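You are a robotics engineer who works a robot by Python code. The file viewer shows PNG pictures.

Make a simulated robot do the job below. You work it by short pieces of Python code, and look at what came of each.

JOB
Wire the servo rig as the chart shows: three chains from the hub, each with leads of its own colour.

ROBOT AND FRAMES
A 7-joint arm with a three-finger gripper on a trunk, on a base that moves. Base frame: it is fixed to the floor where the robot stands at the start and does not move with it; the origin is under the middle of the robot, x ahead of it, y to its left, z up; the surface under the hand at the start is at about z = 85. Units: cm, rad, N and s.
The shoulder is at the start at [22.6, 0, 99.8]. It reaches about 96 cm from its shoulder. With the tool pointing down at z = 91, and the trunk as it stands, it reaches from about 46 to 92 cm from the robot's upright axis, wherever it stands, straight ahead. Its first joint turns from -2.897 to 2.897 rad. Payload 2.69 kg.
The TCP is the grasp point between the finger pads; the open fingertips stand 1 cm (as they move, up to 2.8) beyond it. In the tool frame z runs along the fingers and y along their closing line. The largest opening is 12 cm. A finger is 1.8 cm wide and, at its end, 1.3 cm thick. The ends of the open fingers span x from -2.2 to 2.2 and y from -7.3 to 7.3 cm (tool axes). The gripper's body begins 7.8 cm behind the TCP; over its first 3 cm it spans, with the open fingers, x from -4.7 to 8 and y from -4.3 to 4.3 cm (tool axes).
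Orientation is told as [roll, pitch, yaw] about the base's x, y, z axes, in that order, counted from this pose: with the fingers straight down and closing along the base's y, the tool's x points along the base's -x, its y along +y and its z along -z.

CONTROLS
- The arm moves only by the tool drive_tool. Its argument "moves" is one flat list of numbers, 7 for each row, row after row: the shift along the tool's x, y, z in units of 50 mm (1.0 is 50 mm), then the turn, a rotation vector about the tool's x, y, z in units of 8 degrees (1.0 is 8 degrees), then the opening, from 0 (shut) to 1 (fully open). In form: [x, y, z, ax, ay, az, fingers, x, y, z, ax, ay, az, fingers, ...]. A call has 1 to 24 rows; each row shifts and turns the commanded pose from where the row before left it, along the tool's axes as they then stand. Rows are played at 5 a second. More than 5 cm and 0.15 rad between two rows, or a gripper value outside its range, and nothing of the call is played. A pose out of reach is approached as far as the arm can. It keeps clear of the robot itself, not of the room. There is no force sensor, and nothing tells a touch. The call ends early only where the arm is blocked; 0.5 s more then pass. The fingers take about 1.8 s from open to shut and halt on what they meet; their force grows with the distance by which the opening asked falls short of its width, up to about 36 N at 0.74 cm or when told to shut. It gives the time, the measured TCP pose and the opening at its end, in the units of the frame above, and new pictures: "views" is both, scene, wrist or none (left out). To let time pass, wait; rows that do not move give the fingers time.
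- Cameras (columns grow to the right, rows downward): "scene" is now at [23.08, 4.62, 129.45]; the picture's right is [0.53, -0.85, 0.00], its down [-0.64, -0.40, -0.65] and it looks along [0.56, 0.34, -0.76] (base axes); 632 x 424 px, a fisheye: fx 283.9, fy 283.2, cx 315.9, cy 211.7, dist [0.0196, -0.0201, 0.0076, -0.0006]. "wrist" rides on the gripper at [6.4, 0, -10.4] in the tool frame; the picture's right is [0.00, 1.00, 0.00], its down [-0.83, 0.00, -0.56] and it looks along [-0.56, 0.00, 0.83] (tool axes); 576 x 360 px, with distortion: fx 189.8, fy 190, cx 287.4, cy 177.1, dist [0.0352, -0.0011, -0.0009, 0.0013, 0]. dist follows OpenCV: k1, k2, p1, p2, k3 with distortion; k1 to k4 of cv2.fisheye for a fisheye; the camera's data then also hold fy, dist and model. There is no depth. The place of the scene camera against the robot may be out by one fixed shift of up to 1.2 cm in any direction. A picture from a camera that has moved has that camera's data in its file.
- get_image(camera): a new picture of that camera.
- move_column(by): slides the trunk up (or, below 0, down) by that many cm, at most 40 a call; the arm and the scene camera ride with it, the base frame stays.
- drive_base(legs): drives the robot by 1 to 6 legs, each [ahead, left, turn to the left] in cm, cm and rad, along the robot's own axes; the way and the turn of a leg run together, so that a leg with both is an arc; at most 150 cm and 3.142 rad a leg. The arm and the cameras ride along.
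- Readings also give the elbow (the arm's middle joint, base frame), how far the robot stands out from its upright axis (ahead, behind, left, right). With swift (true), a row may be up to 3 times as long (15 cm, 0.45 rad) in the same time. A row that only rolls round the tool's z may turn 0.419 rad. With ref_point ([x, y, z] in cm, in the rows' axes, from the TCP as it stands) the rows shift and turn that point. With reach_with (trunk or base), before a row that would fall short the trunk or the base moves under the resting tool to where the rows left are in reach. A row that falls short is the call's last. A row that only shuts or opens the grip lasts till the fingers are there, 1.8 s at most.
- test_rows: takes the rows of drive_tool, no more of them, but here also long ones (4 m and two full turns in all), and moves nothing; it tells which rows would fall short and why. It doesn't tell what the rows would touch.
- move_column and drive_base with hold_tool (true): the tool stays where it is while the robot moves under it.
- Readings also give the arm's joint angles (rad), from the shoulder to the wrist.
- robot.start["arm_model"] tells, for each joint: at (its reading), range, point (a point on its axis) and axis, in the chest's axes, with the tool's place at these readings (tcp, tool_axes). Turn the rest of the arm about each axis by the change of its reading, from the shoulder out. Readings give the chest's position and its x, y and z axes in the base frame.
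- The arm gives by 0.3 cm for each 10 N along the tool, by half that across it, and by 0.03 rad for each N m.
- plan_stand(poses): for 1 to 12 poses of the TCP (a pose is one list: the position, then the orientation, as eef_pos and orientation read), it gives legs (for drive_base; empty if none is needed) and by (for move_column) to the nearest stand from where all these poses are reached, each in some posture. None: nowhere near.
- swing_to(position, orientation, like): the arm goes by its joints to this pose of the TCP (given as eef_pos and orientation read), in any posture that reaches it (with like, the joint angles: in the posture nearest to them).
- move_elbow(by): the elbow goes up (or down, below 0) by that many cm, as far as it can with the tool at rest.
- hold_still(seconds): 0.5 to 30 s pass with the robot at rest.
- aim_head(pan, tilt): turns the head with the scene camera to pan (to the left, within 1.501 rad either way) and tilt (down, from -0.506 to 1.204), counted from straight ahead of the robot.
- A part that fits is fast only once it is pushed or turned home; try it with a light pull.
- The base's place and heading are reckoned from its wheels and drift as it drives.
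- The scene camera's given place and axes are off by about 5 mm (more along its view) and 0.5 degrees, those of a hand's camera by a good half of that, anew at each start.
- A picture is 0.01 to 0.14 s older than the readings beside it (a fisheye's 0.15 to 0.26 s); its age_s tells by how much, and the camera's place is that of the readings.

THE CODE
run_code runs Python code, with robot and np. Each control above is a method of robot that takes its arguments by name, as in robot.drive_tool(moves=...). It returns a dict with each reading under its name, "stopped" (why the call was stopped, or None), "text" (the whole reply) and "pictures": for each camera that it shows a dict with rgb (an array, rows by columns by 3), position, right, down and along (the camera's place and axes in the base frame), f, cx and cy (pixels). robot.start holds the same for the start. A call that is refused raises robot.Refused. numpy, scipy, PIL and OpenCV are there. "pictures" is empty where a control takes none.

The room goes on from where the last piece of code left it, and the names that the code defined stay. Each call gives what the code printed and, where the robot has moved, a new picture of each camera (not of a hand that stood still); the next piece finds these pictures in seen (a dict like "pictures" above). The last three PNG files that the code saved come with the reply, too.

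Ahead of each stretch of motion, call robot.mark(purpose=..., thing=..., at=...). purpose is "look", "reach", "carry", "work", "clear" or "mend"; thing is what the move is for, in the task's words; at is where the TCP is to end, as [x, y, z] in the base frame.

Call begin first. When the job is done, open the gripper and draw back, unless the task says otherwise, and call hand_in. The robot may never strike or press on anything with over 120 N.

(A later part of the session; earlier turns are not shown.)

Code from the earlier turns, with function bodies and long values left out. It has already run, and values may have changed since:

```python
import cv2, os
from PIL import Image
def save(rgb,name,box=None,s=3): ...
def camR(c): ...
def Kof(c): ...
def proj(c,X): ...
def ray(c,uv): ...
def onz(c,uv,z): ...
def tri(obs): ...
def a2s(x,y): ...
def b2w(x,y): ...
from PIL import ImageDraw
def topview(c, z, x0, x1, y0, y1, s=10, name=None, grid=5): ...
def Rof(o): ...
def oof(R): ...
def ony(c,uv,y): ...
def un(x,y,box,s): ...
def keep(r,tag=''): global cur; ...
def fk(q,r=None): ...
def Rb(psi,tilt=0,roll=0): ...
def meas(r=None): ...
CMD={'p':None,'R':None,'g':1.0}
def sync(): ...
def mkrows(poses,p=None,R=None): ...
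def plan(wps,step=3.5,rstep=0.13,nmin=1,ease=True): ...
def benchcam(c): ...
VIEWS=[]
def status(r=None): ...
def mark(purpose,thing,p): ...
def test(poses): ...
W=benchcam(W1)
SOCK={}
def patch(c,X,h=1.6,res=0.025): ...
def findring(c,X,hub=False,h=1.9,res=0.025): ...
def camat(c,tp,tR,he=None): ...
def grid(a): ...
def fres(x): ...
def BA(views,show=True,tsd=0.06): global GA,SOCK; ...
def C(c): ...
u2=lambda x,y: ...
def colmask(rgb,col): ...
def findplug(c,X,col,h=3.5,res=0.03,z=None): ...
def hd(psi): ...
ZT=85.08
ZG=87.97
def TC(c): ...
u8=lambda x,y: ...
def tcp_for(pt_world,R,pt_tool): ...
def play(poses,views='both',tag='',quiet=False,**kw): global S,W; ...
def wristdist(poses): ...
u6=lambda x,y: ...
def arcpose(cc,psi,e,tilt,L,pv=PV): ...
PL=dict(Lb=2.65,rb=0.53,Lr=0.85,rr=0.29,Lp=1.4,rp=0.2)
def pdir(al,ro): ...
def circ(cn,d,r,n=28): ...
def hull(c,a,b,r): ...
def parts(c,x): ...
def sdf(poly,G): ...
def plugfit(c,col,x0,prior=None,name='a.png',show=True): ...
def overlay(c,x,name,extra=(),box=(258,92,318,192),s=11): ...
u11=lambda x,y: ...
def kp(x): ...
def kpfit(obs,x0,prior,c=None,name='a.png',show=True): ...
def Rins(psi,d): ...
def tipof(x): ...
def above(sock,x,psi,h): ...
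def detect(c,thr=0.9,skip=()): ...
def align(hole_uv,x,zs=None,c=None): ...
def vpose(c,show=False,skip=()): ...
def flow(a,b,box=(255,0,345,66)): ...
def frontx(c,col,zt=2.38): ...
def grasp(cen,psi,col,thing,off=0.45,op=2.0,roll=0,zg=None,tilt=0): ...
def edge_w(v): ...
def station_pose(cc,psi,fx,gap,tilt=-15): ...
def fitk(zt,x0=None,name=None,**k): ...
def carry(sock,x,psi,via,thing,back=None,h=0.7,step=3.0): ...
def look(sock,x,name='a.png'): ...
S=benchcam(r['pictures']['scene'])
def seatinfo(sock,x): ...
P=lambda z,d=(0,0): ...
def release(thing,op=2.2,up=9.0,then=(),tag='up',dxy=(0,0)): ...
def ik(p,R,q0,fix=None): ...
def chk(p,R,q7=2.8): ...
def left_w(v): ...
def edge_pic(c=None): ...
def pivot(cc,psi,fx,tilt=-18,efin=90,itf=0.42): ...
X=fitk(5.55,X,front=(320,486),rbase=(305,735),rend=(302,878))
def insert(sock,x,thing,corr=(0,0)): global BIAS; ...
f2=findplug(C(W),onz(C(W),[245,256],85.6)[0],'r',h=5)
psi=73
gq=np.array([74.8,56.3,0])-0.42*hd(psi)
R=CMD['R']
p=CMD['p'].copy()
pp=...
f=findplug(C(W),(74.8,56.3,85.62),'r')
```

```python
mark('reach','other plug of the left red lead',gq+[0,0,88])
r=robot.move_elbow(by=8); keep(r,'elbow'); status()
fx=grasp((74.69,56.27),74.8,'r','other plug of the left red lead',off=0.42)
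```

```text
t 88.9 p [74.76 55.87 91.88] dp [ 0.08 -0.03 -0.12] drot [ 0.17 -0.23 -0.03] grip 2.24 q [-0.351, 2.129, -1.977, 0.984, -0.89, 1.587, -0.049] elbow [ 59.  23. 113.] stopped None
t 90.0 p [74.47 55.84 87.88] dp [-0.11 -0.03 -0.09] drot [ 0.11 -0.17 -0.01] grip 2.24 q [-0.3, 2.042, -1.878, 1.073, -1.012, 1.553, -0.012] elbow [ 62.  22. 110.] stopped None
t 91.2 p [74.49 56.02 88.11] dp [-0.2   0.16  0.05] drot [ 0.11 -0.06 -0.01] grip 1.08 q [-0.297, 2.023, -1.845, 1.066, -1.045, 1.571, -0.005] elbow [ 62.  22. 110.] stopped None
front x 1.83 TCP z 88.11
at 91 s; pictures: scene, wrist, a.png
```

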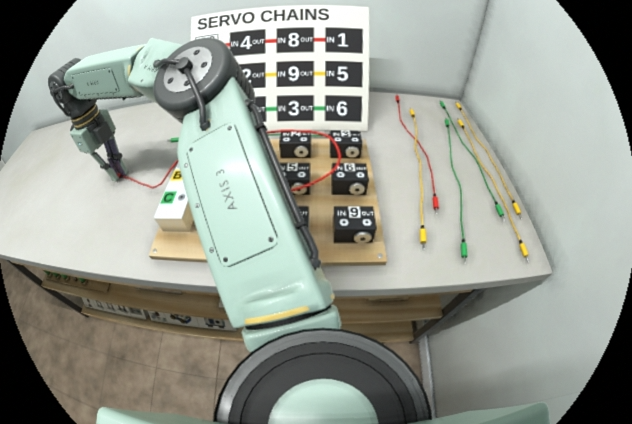

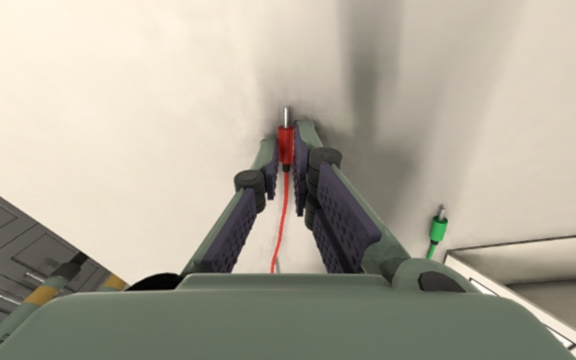

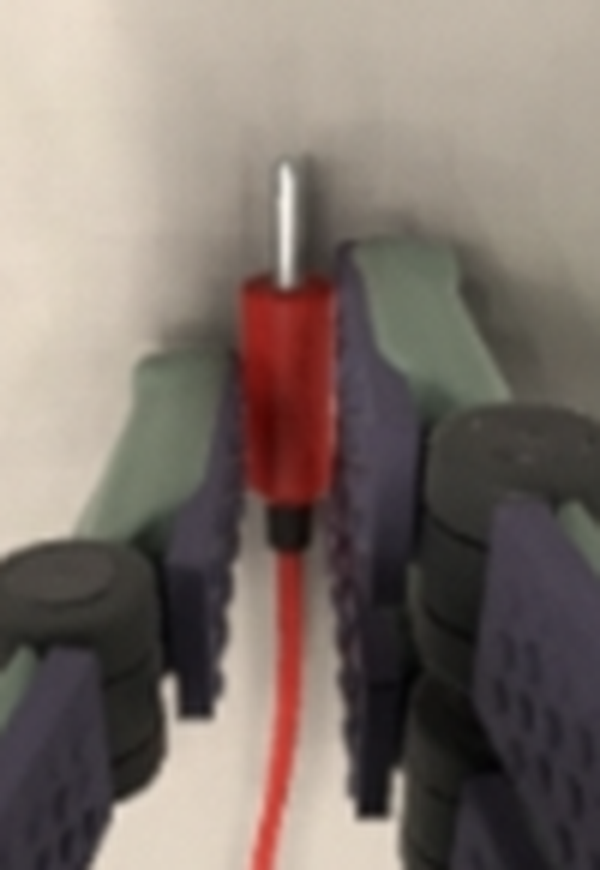

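```python
PV=np.array([0,0,2.47])
def station_pose(cc,psi,fx,gap,tilt=-18):
    tp=np.array([fx+0.03+1.2,-0.04,PV[2]]); R=Rb(psi,tilt); return tcp_for(np.array(cc)-gap*hd(psi),R,tp),R
def arcpose(cc,psi,e,tilt,L):
    R=Rb(psi,tilt); d=hd(psi)*np.cos(np.radians(e))+np.array([0,0,-np.sin(np.radians(e))])
    return tcp_for(cc-L*d,R,PV),R
def grasp(cen,psi,col,thing,off=0.42,op=2.0,roll=0,zg=None,tilt=0):
    global PV
    sync(); R=Rb(psi,tilt,roll); c=np.array([cen[0],cen[1],(zg or ZG)-2.36]); g=tcp_for(c,R,[off,0,2.36])
    mark('reach',thing,g); op=CMD['g']*12 if abs(CMD['g']*12-op)<0.3 else op
    play(plan([(g-R[:,2]*1.6,R,op),(g,None,None)],step=1.3),tag='at',views='wrist')
    e=meas()[0]-g; e=np.where(np.abs(e)>0.1,e*0.7,0); e[2]=max(e[2],0)
    p=CMD['p']-e
    play(([(p,R,CMD['g'])] if np.any(e) else [])+[(p,R,0.6/12),(p,R,0.6/12)],tag='grip',views='wrist')
    PV=np.array([0,0,np.clip(2.36+meas()[0][2]-g[2],2.28,2.55)])
    fx=frontx(W,col,PV[2]); print('front x',round(fx,2),'TCP z',meas()[0][2].round(2)); save(W['rgb'],'a.png',(238,80,338,225),5); return fx
def tostation(cc,psi,fx,via,thing,step=2.5,tilt=-18):
    p1,Rs=station_pose(cc,psi,fx,0.55,tilt); sync(); mark('work',thing+' (stand it upright in the grip)',p1)
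    pp=plan([(np.array(v[0],float),Rb(*v[1:]),None) for v in via]+[(p1-0.4*hd(psi)+[0,0,1.1],Rs,None),(p1,Rs,None)],step=step,rstep=0.145); print(len(pp),wristdist(pp))
    play(pp,tag='st0'); save(W['rgb'],'b.png',(208,40,368,225),4)
    p,R=meas(); print('tip centre',(p+R@[fx+1.23,-.04,PV[2]]).round(2),np.round(cc,2),'edge in picture',edge_pic().round(2))
fx=frontx(W,'r',2.47); print(fx)
cc=np.array([82.15,37.85+0.2,ZT+0.42])
tostation(cc,-90,fx,[((74.6,55,89.8),68),((77,50.5,90.5),5),((80,45,90.5),-55,-8)],'red lead plug')
```

```text
1.801757710983357
28 (np.float64(58.2), np.float64(65.4))
t 97.8 p [82.   40.74 88.7 ] dp [-0.11  0.02 -0.09] drot [0.43 0.18 0.09] grip 1.08 q [0.326, 1.958, -1.573, 1.473, -1.061, 1.318, 2.714] elbow [ 64.   2. 109.] stopped None
tip centre [82.06 38.61 85.42] [82.15 38.05 85.5 ] edge in picture [82.05 37.8  86.15]
at 98 s; pictures: scene, wrist, b.png
```

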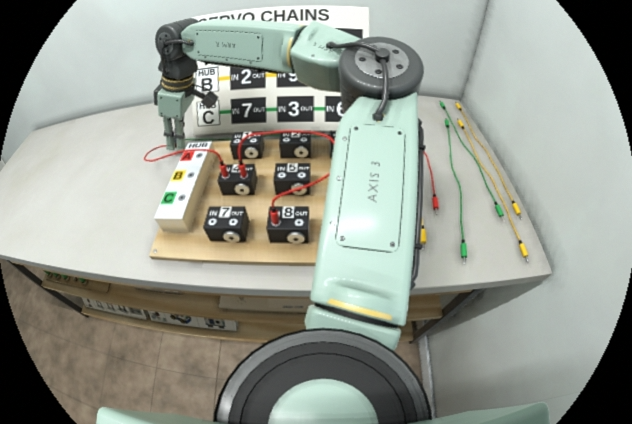

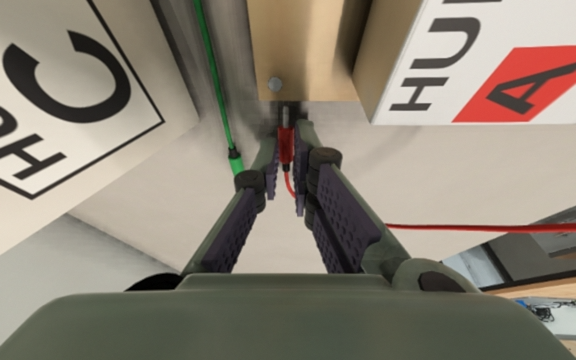

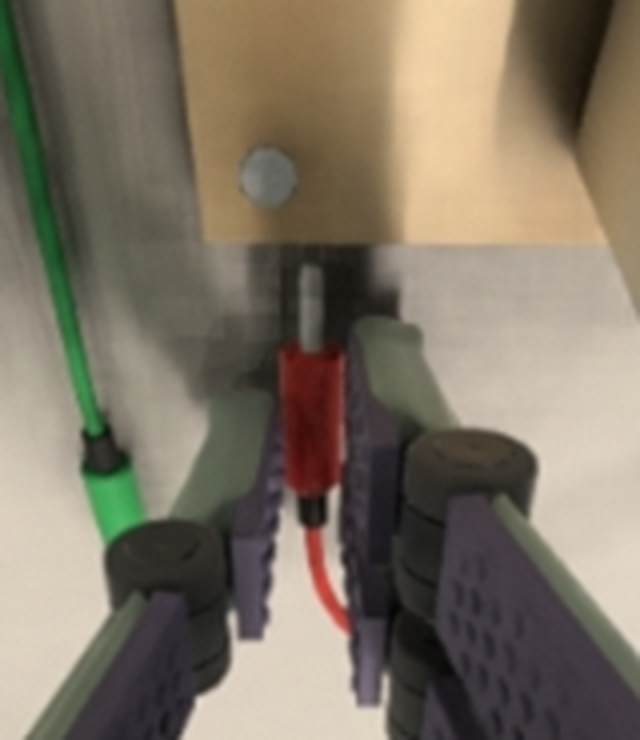

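```python
cc=np.array([82.1,37.82+0.2,ZT+0.42])
zt=pivot(cc,-90,fx)
overlay(W,X,'a.png')
```

```text
t 100.2 p [82.26 38.06 90.81] dp [0.16 0.04 0.11] drot [-0.29 -0.46 -0.19] grip 1.08 q [0.183, 2.018, -1.616, 1.307, -1.117, 1.641, 2.698] elbow [ 64.   7. 110.] stopped None
tip z in tool 5.7 tip x 0.04
at 100 s; pictures: scene, wrist, a.png
```

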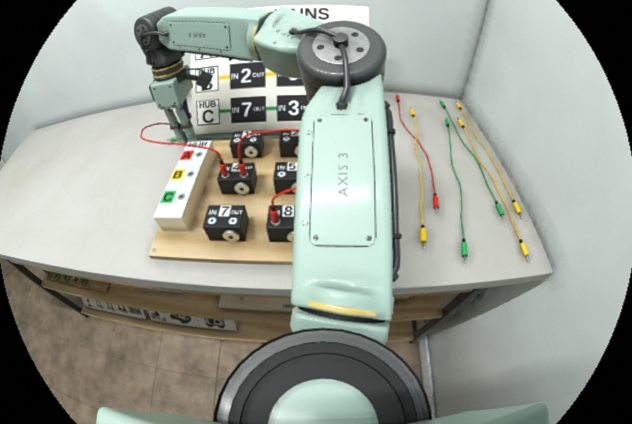

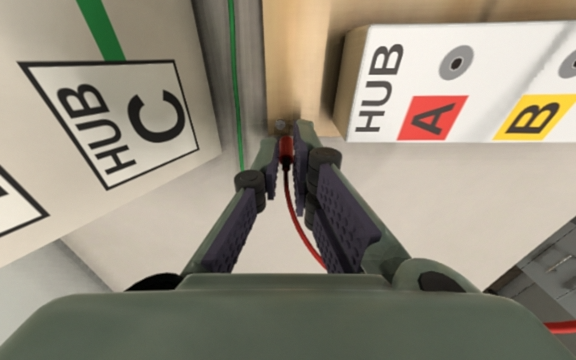

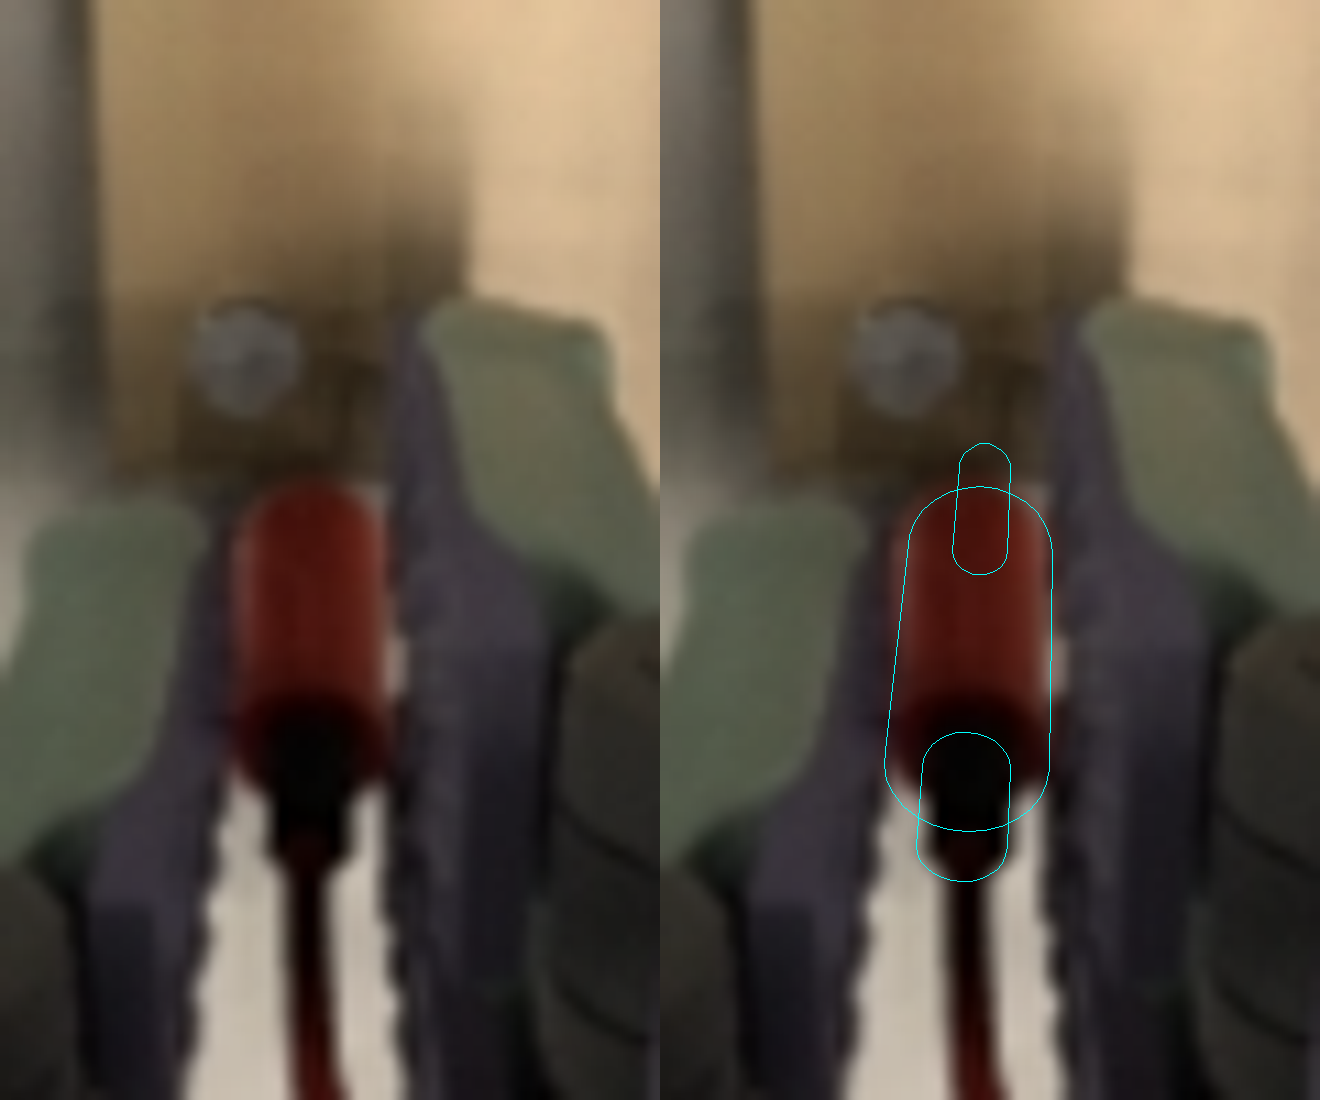

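```python
X=fitk(5.6,X,front=(312,482),rbase=(309,722),rend=(307,870))
carry('A',X,-88,[((81,37.5,97),-89)],'red lead plug to hub socket A',step=2.2)
save(S['rgb'],'b.png',(100,90,340,260),4)
```

```text
front [-0.05 -0.05  4.21] alpha,rho [7.4 0.1] sd [0.04 0.03 0.08 0.89 0.6 ] tip [ 0.13 -0.04  5.6 ] rear [-0.39 -0.05  1.63] res [ 0.   0.  -0.1 -0.1  0.1  0.1  0. ]
(np.float64(53.0), np.float64(62.8)) 10
t 102.8 p [74.13 31.57 96.29] dp [ 0.03 -0.25 -0.05] drot [-0.02  0.14 -0.01] grip 1.08 q [0.536, 2.033, -1.309, 1.696, -1.031, 1.627, 2.81] elbow [ 61.  -4. 112.] stopped None
preA 4 [-0.064 -0.143 -0.062] [ 0.0001 -0.0009 -0.0001] cost 3.6
predicted hole at [308. 465.]
at 103 s; pictures: scene, wrist, a.png, b.png
```

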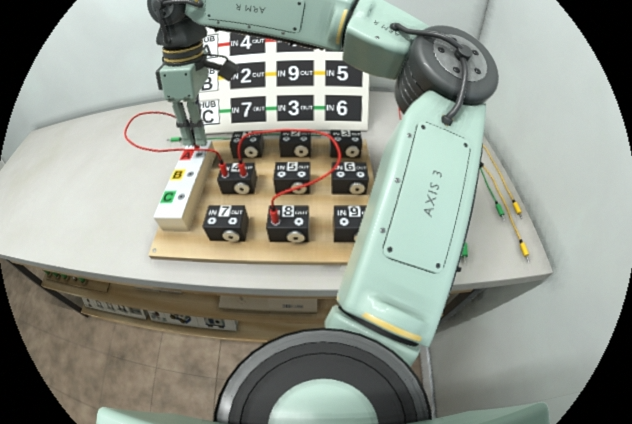

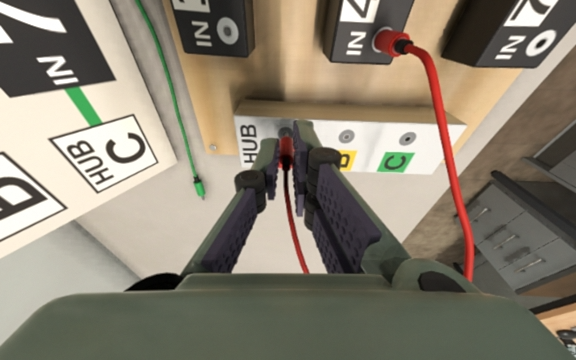

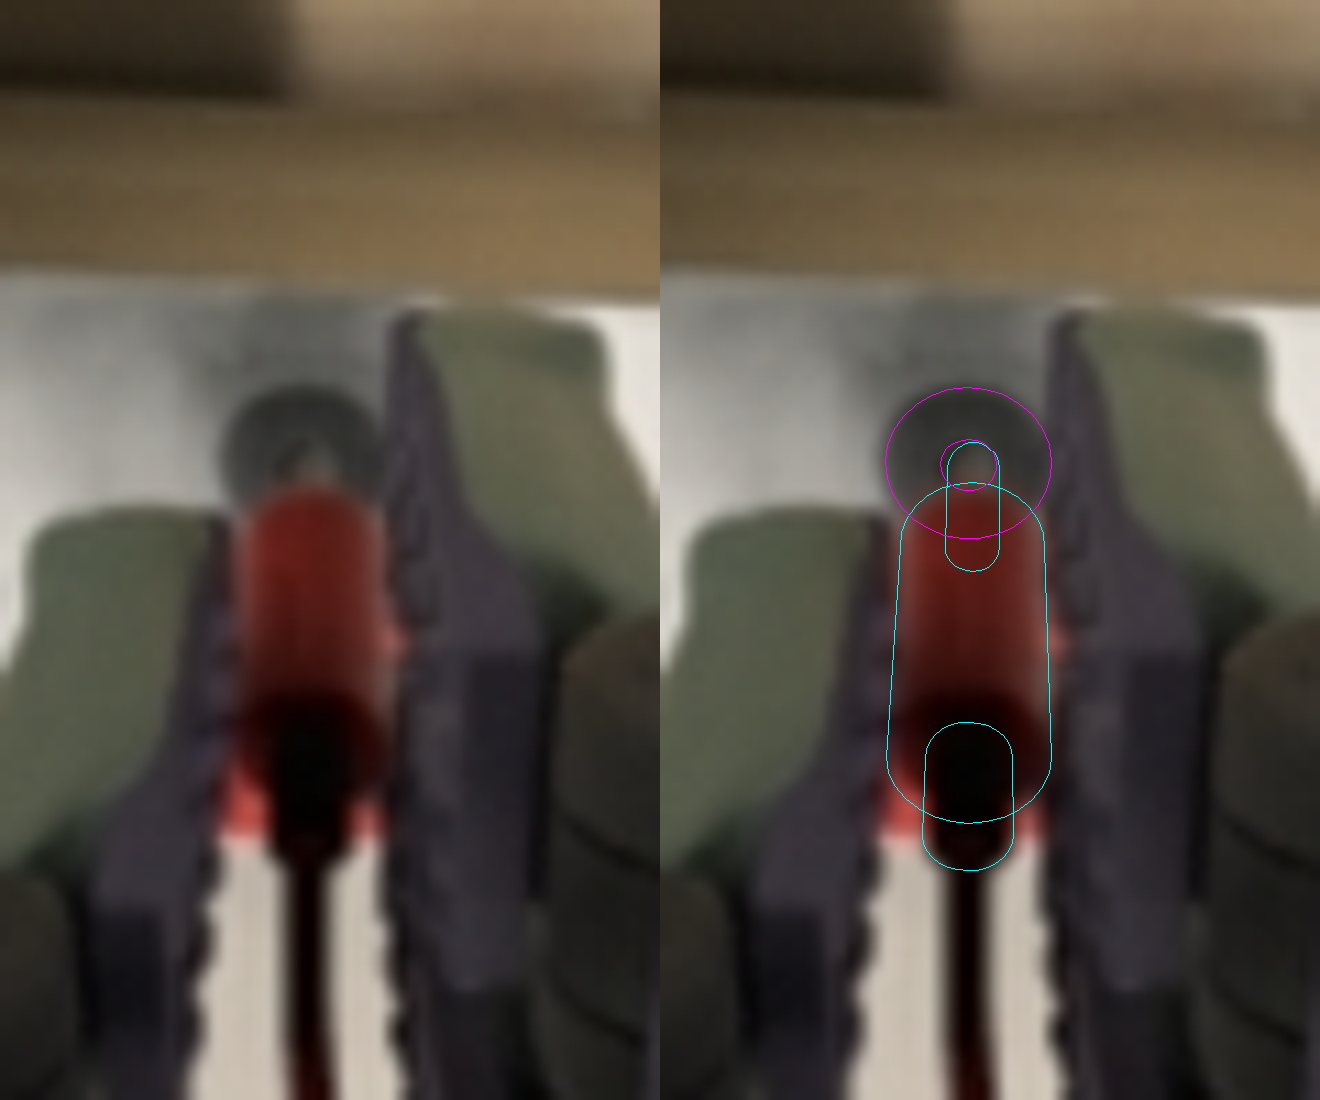

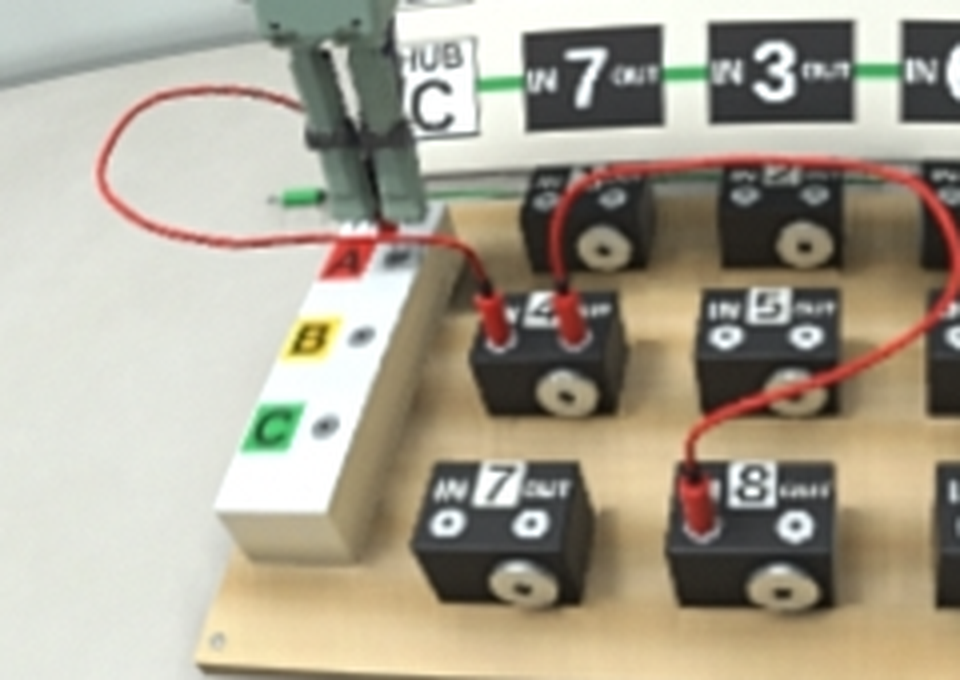

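```python
def insert(sock,x,thing,corr=(0,0)):
    global BIAS
    p,R_=vpose(W); t=p+R_@tipof(x); d=SOCK[sock]-t; d[:2]+=corr; print('move',d.round(2),'lean',np.degrees((R_@pdir(x[3],x[4]))[:2]).round(1))
    BIAS=meas()[0][2]-CMD['p'][2]; R=CMD['R']; p0=CMD['p']+np.r_[d[:2],0]; zm=p0[2]+d[2]
    mark('work',thing,np.r_[p0[:2],zm-1.4])
    P=lambda z:(np.r_[p0[:2],z],R,0.0)
    play(([P(zm+0.5)] if np.hypot(*d[:2])>0.2 else [])+[P(zm+0.33),P(zm+0.05),P(zm-0.3),P(zm-0.7)],tag='in1',views='wrist',quiet=True)
    p,R_=vpose(W); t=p+R_@tipof(x); lag=meas()[0][2]-CMD['p'][2]-BIAS; print('tip rel',(t-SOCK[sock]).round(2),'lag',round(lag,2))
    if lag>0.36: look(sock,x); raise RuntimeError('not entered')
    play([P(zm-1.2),P(zm-1.7),P(zm-2.15),P(zm-2.2)],tag='in2',views='wrist')
    if meas()[0][2]-CMD['p'][2]-BIAS<0.55: play([P(zm-2.5),P(zm-2.52)],tag='in2',views='wrist')
    t=seatinfo(sock,x); zs=meas()[0][2]; print('press N',round((zs-CMD['p'][2]-BIAS)*33)); look(sock,x,'a.png')
    play([P(zs-BIAS+0.13)],tag='pull',views='wrist',quiet=True)
    p2,R2=vpose(W); print('rise at pull',(p2+R2@tipof(x)-t).round(3)[2],round(meas()[0][2]-zs,2)); CMD['zn']=zs-BIAS
insert('A',X,'red lead plug into hub socket A')
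```

```text
move [ 0.03  0.41 -0.58] lean [ 0.  -0.1]
tip rel [-0.05  0.09 -0.47] lag 0.19
t 105.2 p [74.09 31.98 94.56] dp [-0.04 -0.24  1.  ] drot [ 0.33 -0.44  0.05] grip 1.08 q [0.536, 2.014, -1.333, 1.728, -1.056, 1.585, 2.822] elbow [ 61.  -4. 111.] stopped None
tip rel [-0.01  0.05 -1.1 ] G [64 52 33 23 21 24 23 23 21 20 21 22 23 24]
press N 35
in2 3 [-0.034 -0.153 -0.024] [-0.0005 -0.0007  0.0016] cost 2.8
predicted hole at [310. 521.]
rise at pull 0.005 0.01
at 106 s; pictures: scene, wrist, a.png
```

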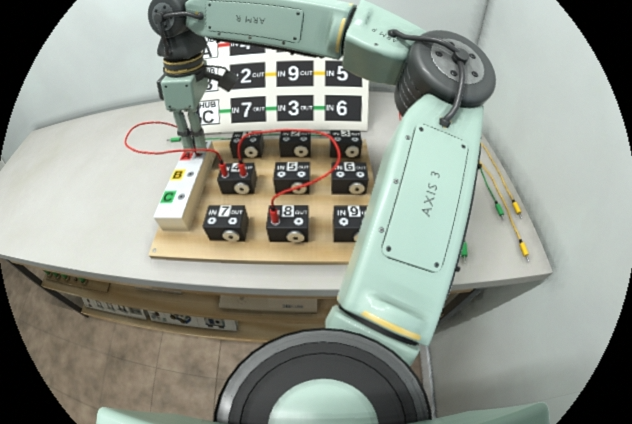

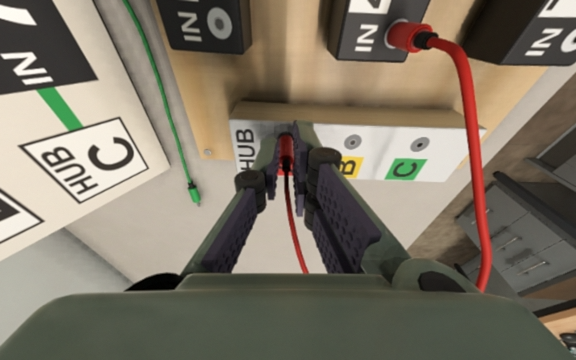

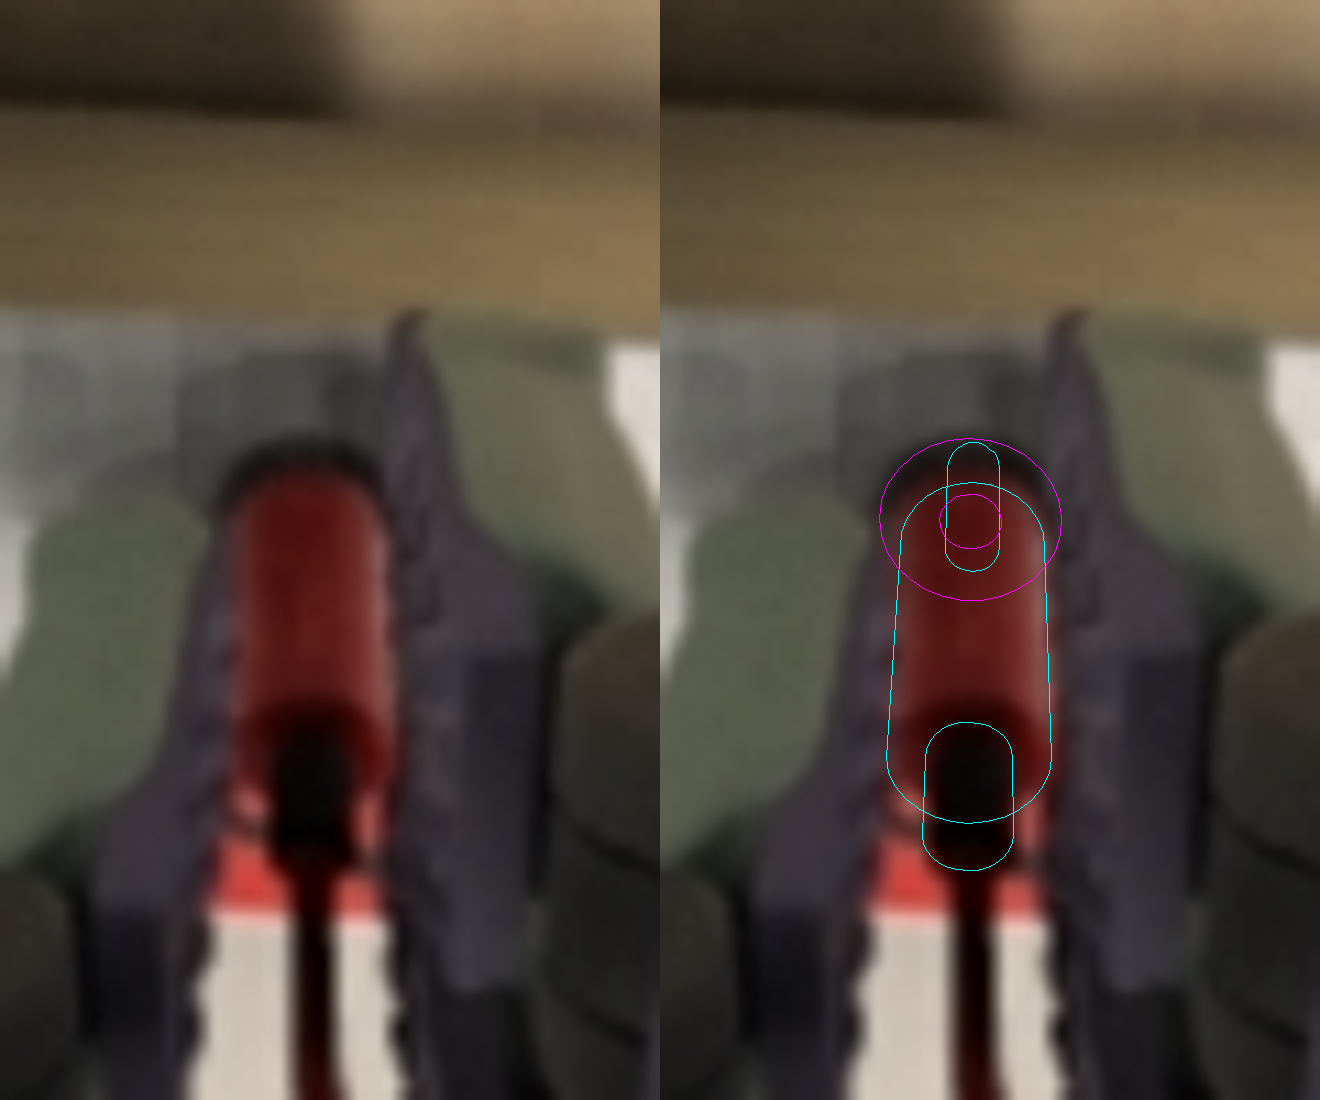

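```python
def opennow(op=2.2):
    R=CMD['R']; p=CMD['p'].copy(); p[2]=CMD['zn']; mark('clear','plug',p)
    play([(p,R,0.0),(p,R,op/12)],views='both',tag='open',quiet=True)
def seatview(sock,c=None,name='a.png',h=22,s=15):
    c=c or W; p,R_=vpose(c); cv_=camat(c,p,R_); s0=SOCK[sock]; u=proj(cv_,s0+[0,0,1.3])[0]; box=(int(u[0])-h,int(u[1])-h-6,int(u[0])+h,int(u[1])+h+6)
    a=np.asarray(c['rgb'],np.float32); a=255*(a/255)**0.7
    im=Image.fromarray(a.astype(np.uint8)).crop(box).resize(((box[2]-box[0])*s,(box[3]-box[1])*s),Image.BICUBIC); raw=im.copy(); d=ImageDraw.Draw(im)
    f=lambda q:[tuple(t) for t in (np.array(q)-box[:2]+.5)*s]; z=np.array([0,0,1.]); t=np.linspace(0,2*np.pi,30)
    for q in (hull(cv_,s0+z*1e-3,s0+z*PL['Lb'],PL['rb']),hull(cv_,s0+z*PL['Lb'],s0+z*(PL['Lb']+PL['Lr']),PL['rr'])): d.line(f(np.vstack([q,q[:1]])),fill=(0,255,255))
    d.line(f(proj(cv_,s0+.68*np.c_[np.cos(t),np.sin(t),0*t])),fill=(255,0,255))
    out=Image.fromarray(np.hstack([np.array(raw),np.array(im)]))
    if name: out.save(name)
    return out
opennow(); seatview('A'); seatview('4out',[v for v in VIEWS if v['tag']=='rg0'][0],'b.png')
```

```text
at 106 s; pictures: scene, wrist, a.png, b.png
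```

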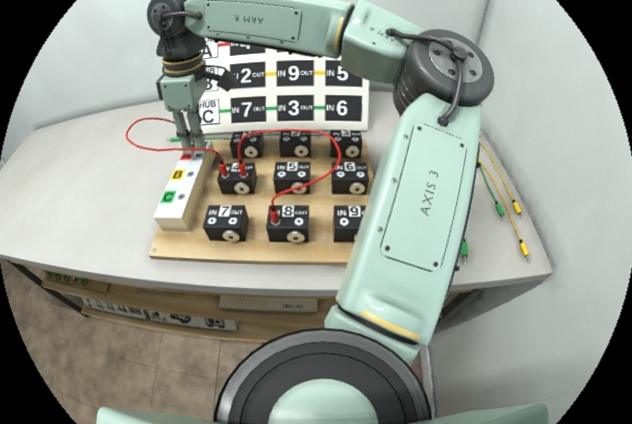

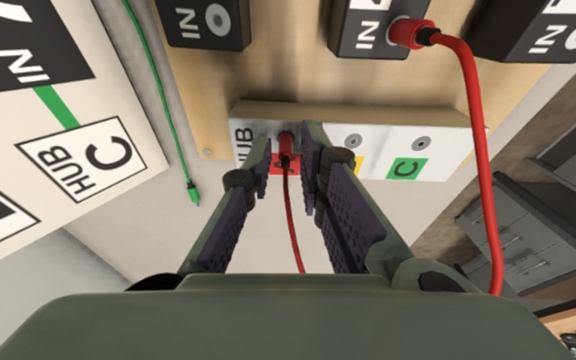

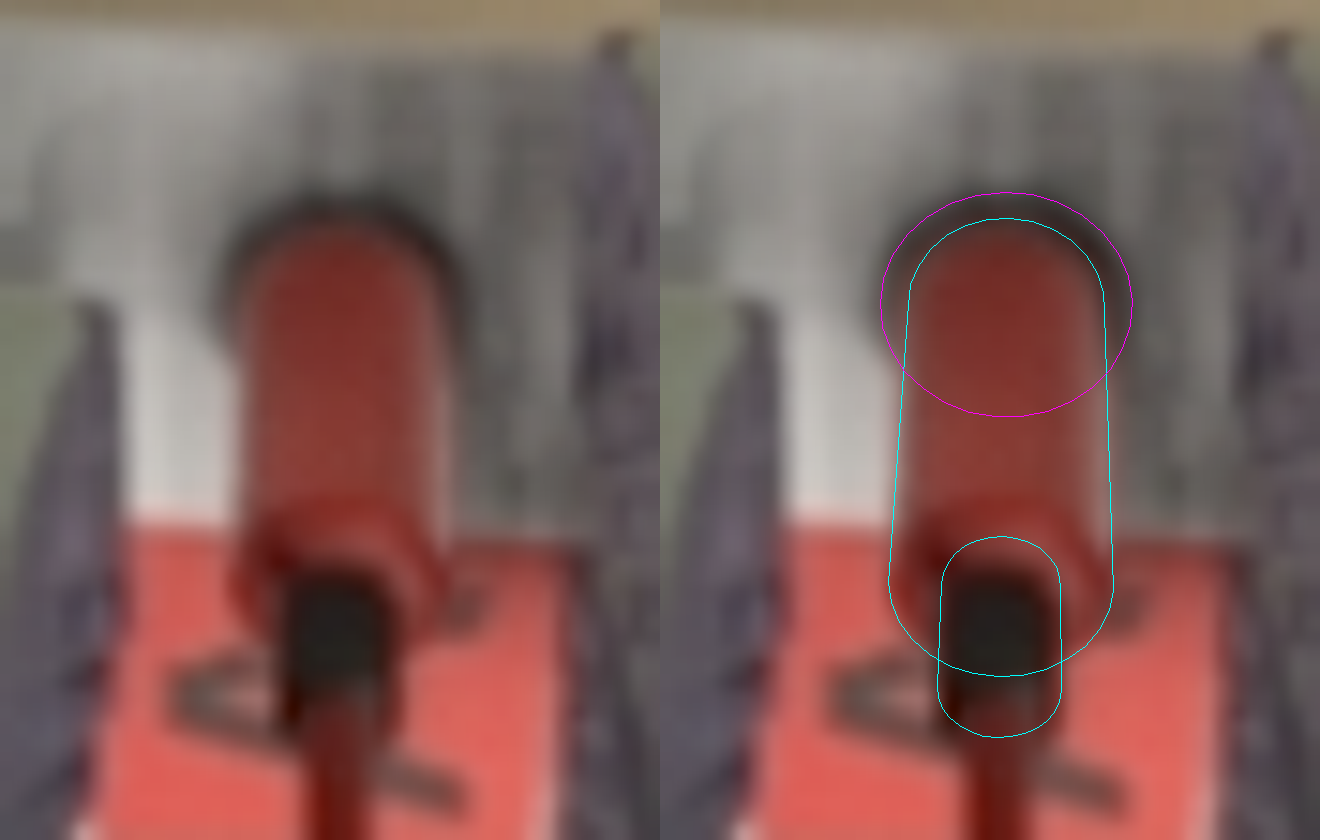

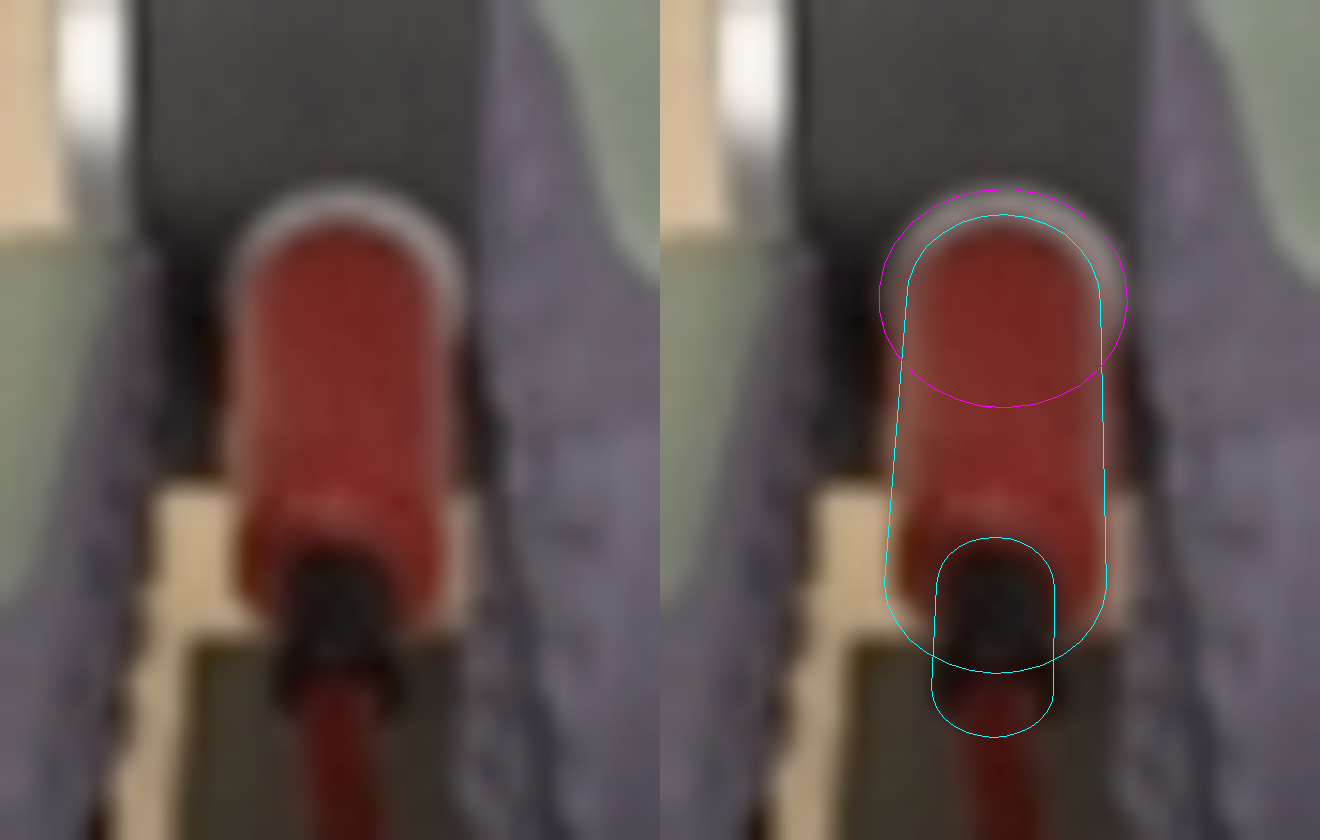

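```python
def rimgap(sock,col,c=None,show=True):
    """apparent height of the body's lower rim above the socket plane"""
    c=c or W; p,R_=vpose(c); cv_=camat(c,p,R_); s0=SOCK[sock]; n=cv_['position']-s0; n[2]=0; n/=np.linalg.norm(n); t=np.cross(n,[0,0,1.])
    hs=np.arange(-1.0,1.21,0.02); rgb=np.asarray(c['rgb'],np.float32); pr=0
    for a in (-0.3,0,0.3):
        uv=proj(cv_,s0+PL['rb']*(n*np.cos(a)+t*np.sin(a))+np.outer(hs,[0,0,1])).astype(np.float32)
        pr=pr+cv2.remap(rgb,uv[None,:,0],uv[None,:,1],cv2.INTER_LINEAR)[0]/3
    ch={'r':pr[:,0]-pr[:,1],'g':pr[:,1]-pr[:,0],'y':(pr[:,0]+pr[:,1])/2-pr[:,2]}[col]
    lo,hi=np.median(ch[:20]),np.median(ch[-22:]); i=np.argmax((ch>(lo+hi)/2)&(hs>-0.6))
    if show: print(sock,c['tag'],'rim height',round(hs[i],2),'lo,hi',round(lo),round(hi))
    return hs[i]
rimgap('A','r')
for v in VIEWS:
    if v['tag'] in('rg0','rg2'): rimgap('4out','r',v)
    if v['tag'] in('re0','re1','re2','pull3'): rimgap('8in','r',v)
rimgap('4in','r')
```

```text
A open rim height 0.2 lo,hi 3 62
8in pull3 rim height 0.24 lo,hi 2 64
8in re0 rim height 0.24 lo,hi 2 77
8in re1 rim height 0.24 lo,hi 3 67
8in re2 rim height 0.08 lo,hi 1 59
4out rg0 rim height 0.16 lo,hi 2 67
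4out rg2 rim height 0.14 lo,hi 2 62
4in open rim height 0.14 lo,hi 3 69
at 106 s; pictures: none, as the robot has not moved
```

```python
def repress(sock,col,thing):
    R=CMD['R']; p=CMD['p'].copy(); mark('work',thing,p)
    play([(p,R,0.0)],tag='rg1',views='wrist',quiet=True); p1,_=vpose(W); z1=meas()[0][2]
    play([(p-[0,0,.4],R,0.0),(p-[0,0,.78],R,0.0),(p-[0,0,.8],R,0.0)],tag='rg2',views='wrist'); p2,_=vpose(W)
    print('sank',round(p1[2]-p2[2],2),round(z1-meas()[0][2],2)); rimgap(sock,col); CMD['zn']=p[2]-(p1[2]-p2[2])
repress('A','r','red lead plug into hub socket A')
```

```text
t 108.4 p [74.1  32.15 94.43] dp [-0.03 -0.08  0.62] drot [ 0.66 -0.15 -0.01] grip 1.02 q [0.534, 2.018, -1.337, 1.731, -1.058, 1.58, 2.826] elbow [ 61.  -4. 111.] stopped None
sank 0.06 0.05
A rg2 rim height 0.12 lo,hi 1 58
at 108 s; pictures: scene, wrist
```

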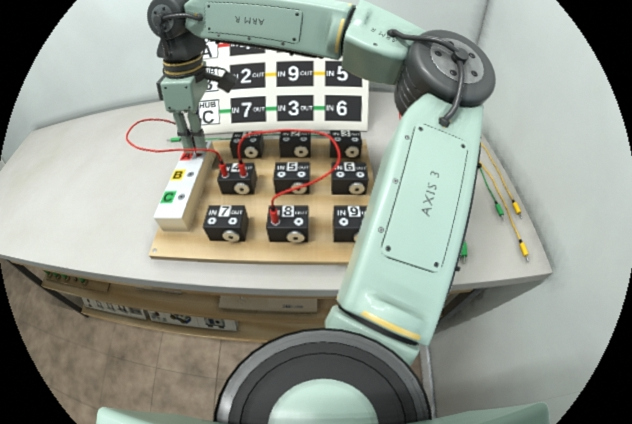

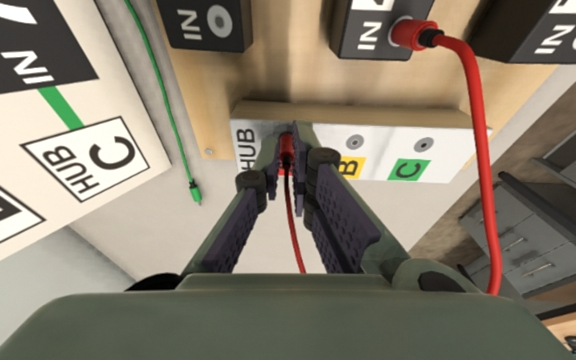

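```python
vv={v['tag']:v for v in VIEWS}
save(vv['pre3']['rgb'],'a.png',(0,0,200,180),4); save(vv['preA']['rgb'],'b.png',(0,100,240,280),4); save(vv['pre4']['rgb'],'c.png',(380,160,576,320),4)
```

```text
at 108 s; pictures: a.png, b.png, c.png
```

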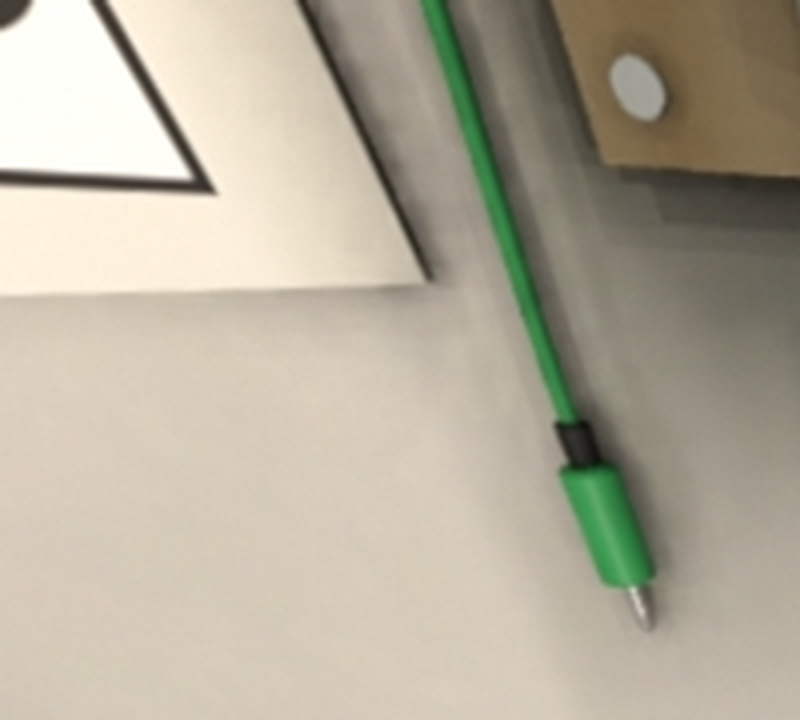

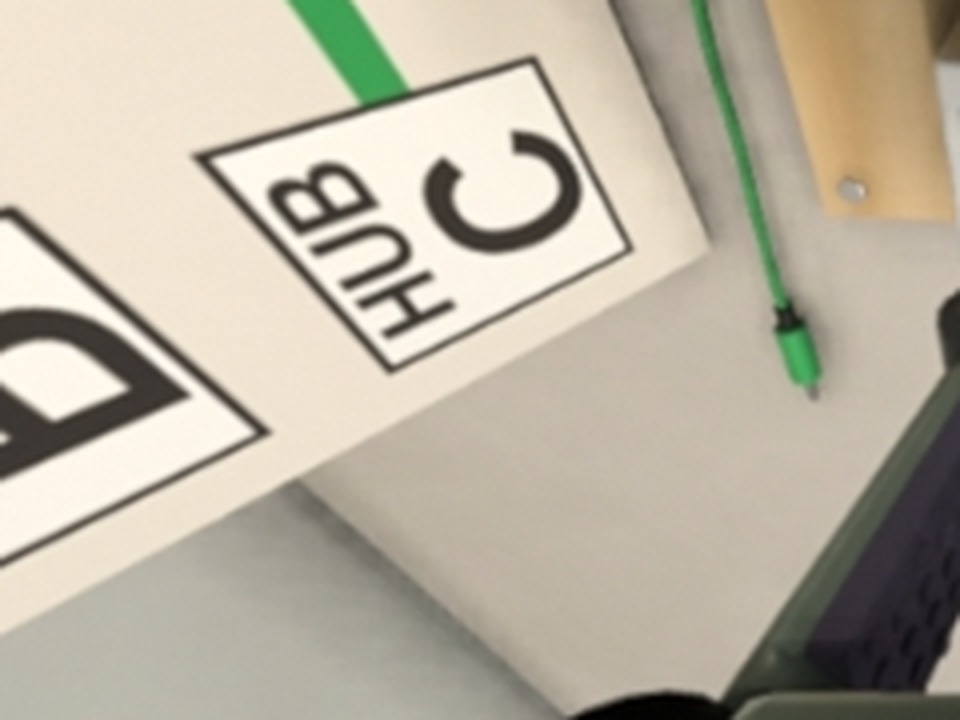

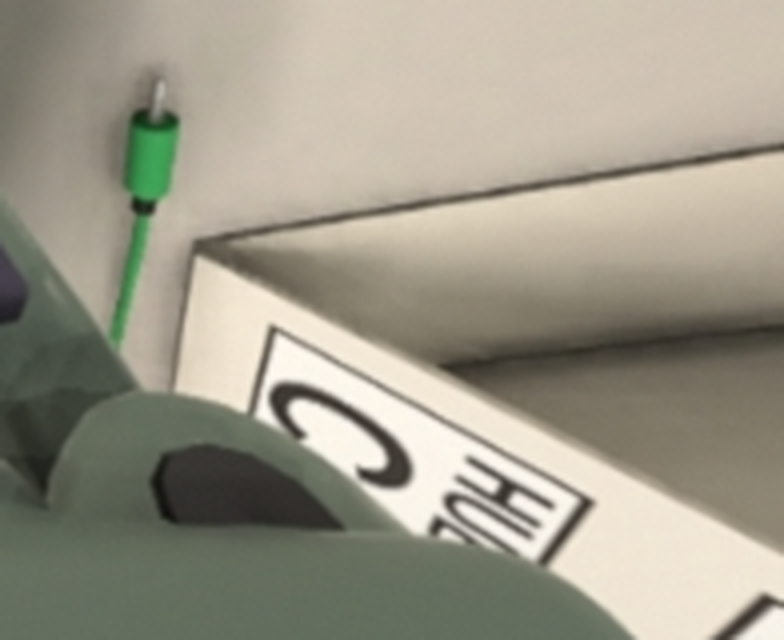

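```python
a_=lambda x,y:(C(vv['pre3']),un(x,y,(0,0),4)); b_=lambda x,y:(C(vv['preA']),un(x,y,(0,100),4)); c_=lambda x,y:(C(vv['pre4']),un(x,y,(380,160),4))
print(tri([a_(428,283),b_(710,250),c_(194,252)]))
print(tri([a_(216,194),b_(634,250),c_(272,324)]))
print(tri([b_(391,375),c_(595,500)]))
print(tri([b_(271,433),c_(765,594)]))
for t in ('pre3','preA','pre4'): print(findplug(C(vv[t]),(86.3,44.2,85.62),'g'))
print(findplug(C(vv['up']),(85.4,4.5,85.62),'g'),findplug(C(vv['pre2']),(85.4,4.5,85.62),'g'))
```

```text
(array([88.00637342, 39.76320512, 85.51770986]), [array([-0.6, -0.3]), array([ 0.8, -0.1]), array([0.7, 0.1])])
(array([89.03609889, 38.49949164, 87.35499263]), [array([-0.6, -0.8]), array([0.3, 0.2]), array([ 0.2, -0.1])])
(array([91.98237264, 38.47489686, 92.53750906]), [array([ 0.3, -0.2]), array([0.4, 0.2])])
(array([93.03580824, 38.41791594, 94.37788838]), [array([ 0.4, -0.2]), array([0.6, 0.3])])
(array([86.39294023, 44.32480614, 85.62      ]), np.float64(86.81843450011218), np.float64(2.667141060715359), np.float64(1.222769676832434))
(array([86.44746515, 44.37353058, 85.62      ]), np.float64(85.24651883876393), np.float64(2.8206374209568588), np.float64(1.0861934744022304))
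(array([86.3624166 , 44.06898291, 85.62      ]), np.float64(91.36934853860564), np.float64(2.8828755902135526), np.float64(1.1206903196893827))
(array([85.44004758,  4.76455194, 85.62      ]), np.float64(93.08325361130052), np.float64(2.893805096150645), np.float64(1.1343041807502297)) (array([85.74381295,  5.11987574, 85.62      ]), np.float64(89.11631214792355), np.float64(2.717585287243089), np.float64(0.9849035439099488))
at 108 s; pictures: none, as the robot has not moved
```

```python
PV=np.array([0,0,2.38])
for psi in (255,262,270):
    print(psi); chk(*station_pose([54.9,38.1,85.5],psi,1.85,0),q7=-2.8); chk([54.9,38.1,90.7],Rb(psi),-2.8)
chk(*above('7in',X,255,1),q7=-2.8); chk(*above('C',X,255,1),q7=-2.8); chk([86.4,43.9,88],Rb(87),0); chk([84,53,89],Rb(120),-.5); chk([75,56,89],Rb(170),-1.5)
```

```text
255
[55.4 40.2 88.7] [([1.9, 2.29, 1.36, -2.49], np.float64(0.0)), ([2.05, 2.29, 1.21, -2.55], np.float64(0.0)), ([2.15, 2.29, 1.12, -2.6], np.float64(0.0))]
[54.9 38.1 90.7] [([1.9, 2.1, 1.7, -2.51], np.float64(0.0)), ([2.05, 2.1, 1.57, -2.59], np.float64(0.0)), ([2.15, 2.1, 1.48, -2.64], np.float64(0.0))]
262
[55.2 40.3 88.7] [([1.9, 2.28, 1.34, -2.64], np.float64(0.0)), ([2.05, 2.28, 1.19, -2.7], np.float64(0.0)), ([2.15, 2.28, 1.1, -2.75], np.float64(0.0))]
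[54.9 38.1 90.7] [([1.9, 2.1, 1.7, -2.63], np.float64(0.0)), ([2.05, 2.1, 1.57, -2.71], np.float64(0.0)), ([2.15, 2.1, 1.48, -2.77], np.float64(0.0))]
270
[54.9 40.3 88.7] [([1.9, 2.26, 1.32, -2.8], np.float64(0.0)), ([2.05, 2.26, 1.18, -2.87], np.float64(0.0)), ([2.15, 2.26, 1.09, -2.93], np.float64(0.0))]
[54.9 38.1 90.7] [([1.9, 2.1, 1.7, -2.77], np.float64(0.0)), ([2.05, 2.1, 1.57, -2.85], np.float64(0.0)), ([2.15, 2.1, 1.48, -2.91], np.float64(0.0))]
[57.9 25.  96.7] [([1.9, 2.23, 1.71, -2.81], np.float64(0.0)), ([2.05, 2.23, 1.57, -2.92], np.float64(0.0)), ([2.15, 2.23, 1.48, -3.0], np.float64(0.02))]
[63.  31.9 96.6] [([1.9, 2.02, 1.73, -2.81], np.float64(0.0)), ([2.05, 2.02, 1.59, -2.9], np.float64(0.0)), ([2.15, 2.02, 1.5, -2.96], np.float64(0.0))]
[86.4 43.9 88. ] [([1.9, 0.97, 1.69, -0.48], np.float64(0.0)), ([2.05, 0.97, 1.55, -0.55], np.float64(0.0)), ([2.15, 0.97, 1.46, -0.63], np.float64(0.0))]
[84 53 89] [([1.9, 0.65, 1.72, -1.09], np.float64(0.0)), ([2.05, 0.65, 1.58, -1.18], np.float64(0.0)), ([2.12, 0.68, 1.52, -1.24], np.float64(0.23))]
[75 56 89] [([1.9, 1.03, 1.71, -1.64], np.float64(0.0)), ([2.05, 1.03, 1.57, -1.7], np.float64(0.0)), ([2.15, 1.03, 1.49, -1.77], np.float64(0.0))]
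at 108 s; pictures: none, as the robot has not moved
```

```python
def leave_to(via,cen,psi,thing,up=9.0,op=2.2,roll=0,rstep=0.145,step=3.5):
    gq=np.array([cen[0],cen[1],0])-0.42*hd(psi)
    if CMD['g']==0: opennow(op)
    sync(); p=CMD['p'].copy(); mark('reach',thing,gq+[0,0,88]); Rf=Rb(psi,0,roll); pf=gq+[0,0,88]-Rf[:,2]*4
    pp=plan([(p+[0,0,4.5],None,None)]+[(np.array(v[0],float),Rb(*v[1:]),None) for v in via]+[(pf-Rf[:,2]*3,Rf,None),(pf,Rf,None)],rstep=rstep,step=step); print(len(pp),wristdist(pp))
    play(pp,tag='pre'); save(W['rgb'],'a.png',(188,40,388,240),3.5)
opennow(); rimgap('A','r')
leave_to([((74.5,32.8,103),-80),((77,37,103),0),((84,43,99),75)],(86.4,44.3),87,'green lead plug behind the hub')
f=findplug(C(W),(86.4,44.3,85.62),'g'); print(f)
```

```text
A open rim height 0.14 lo,hi 3 65
32 (np.float64(53.0), np.float64(69.1))
t 116.5 p [86.32 43.96 92.14] dp [-0.06  0.08  0.14] drot [-0.   -0.17 -0.36] grip 2.17 q [-0.103, 1.826, -1.381, 0.892, -1.487, 1.88, -0.489] elbow [ 66.  16. 105.] stopped None
(array([86.3254473 , 44.25294036, 85.62      ]), np.float64(89.10565548291585), np.float64(2.572795452863338), np.float64(0.9828308060059365))
at 116 s; pictures: scene, wrist, a.png
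```

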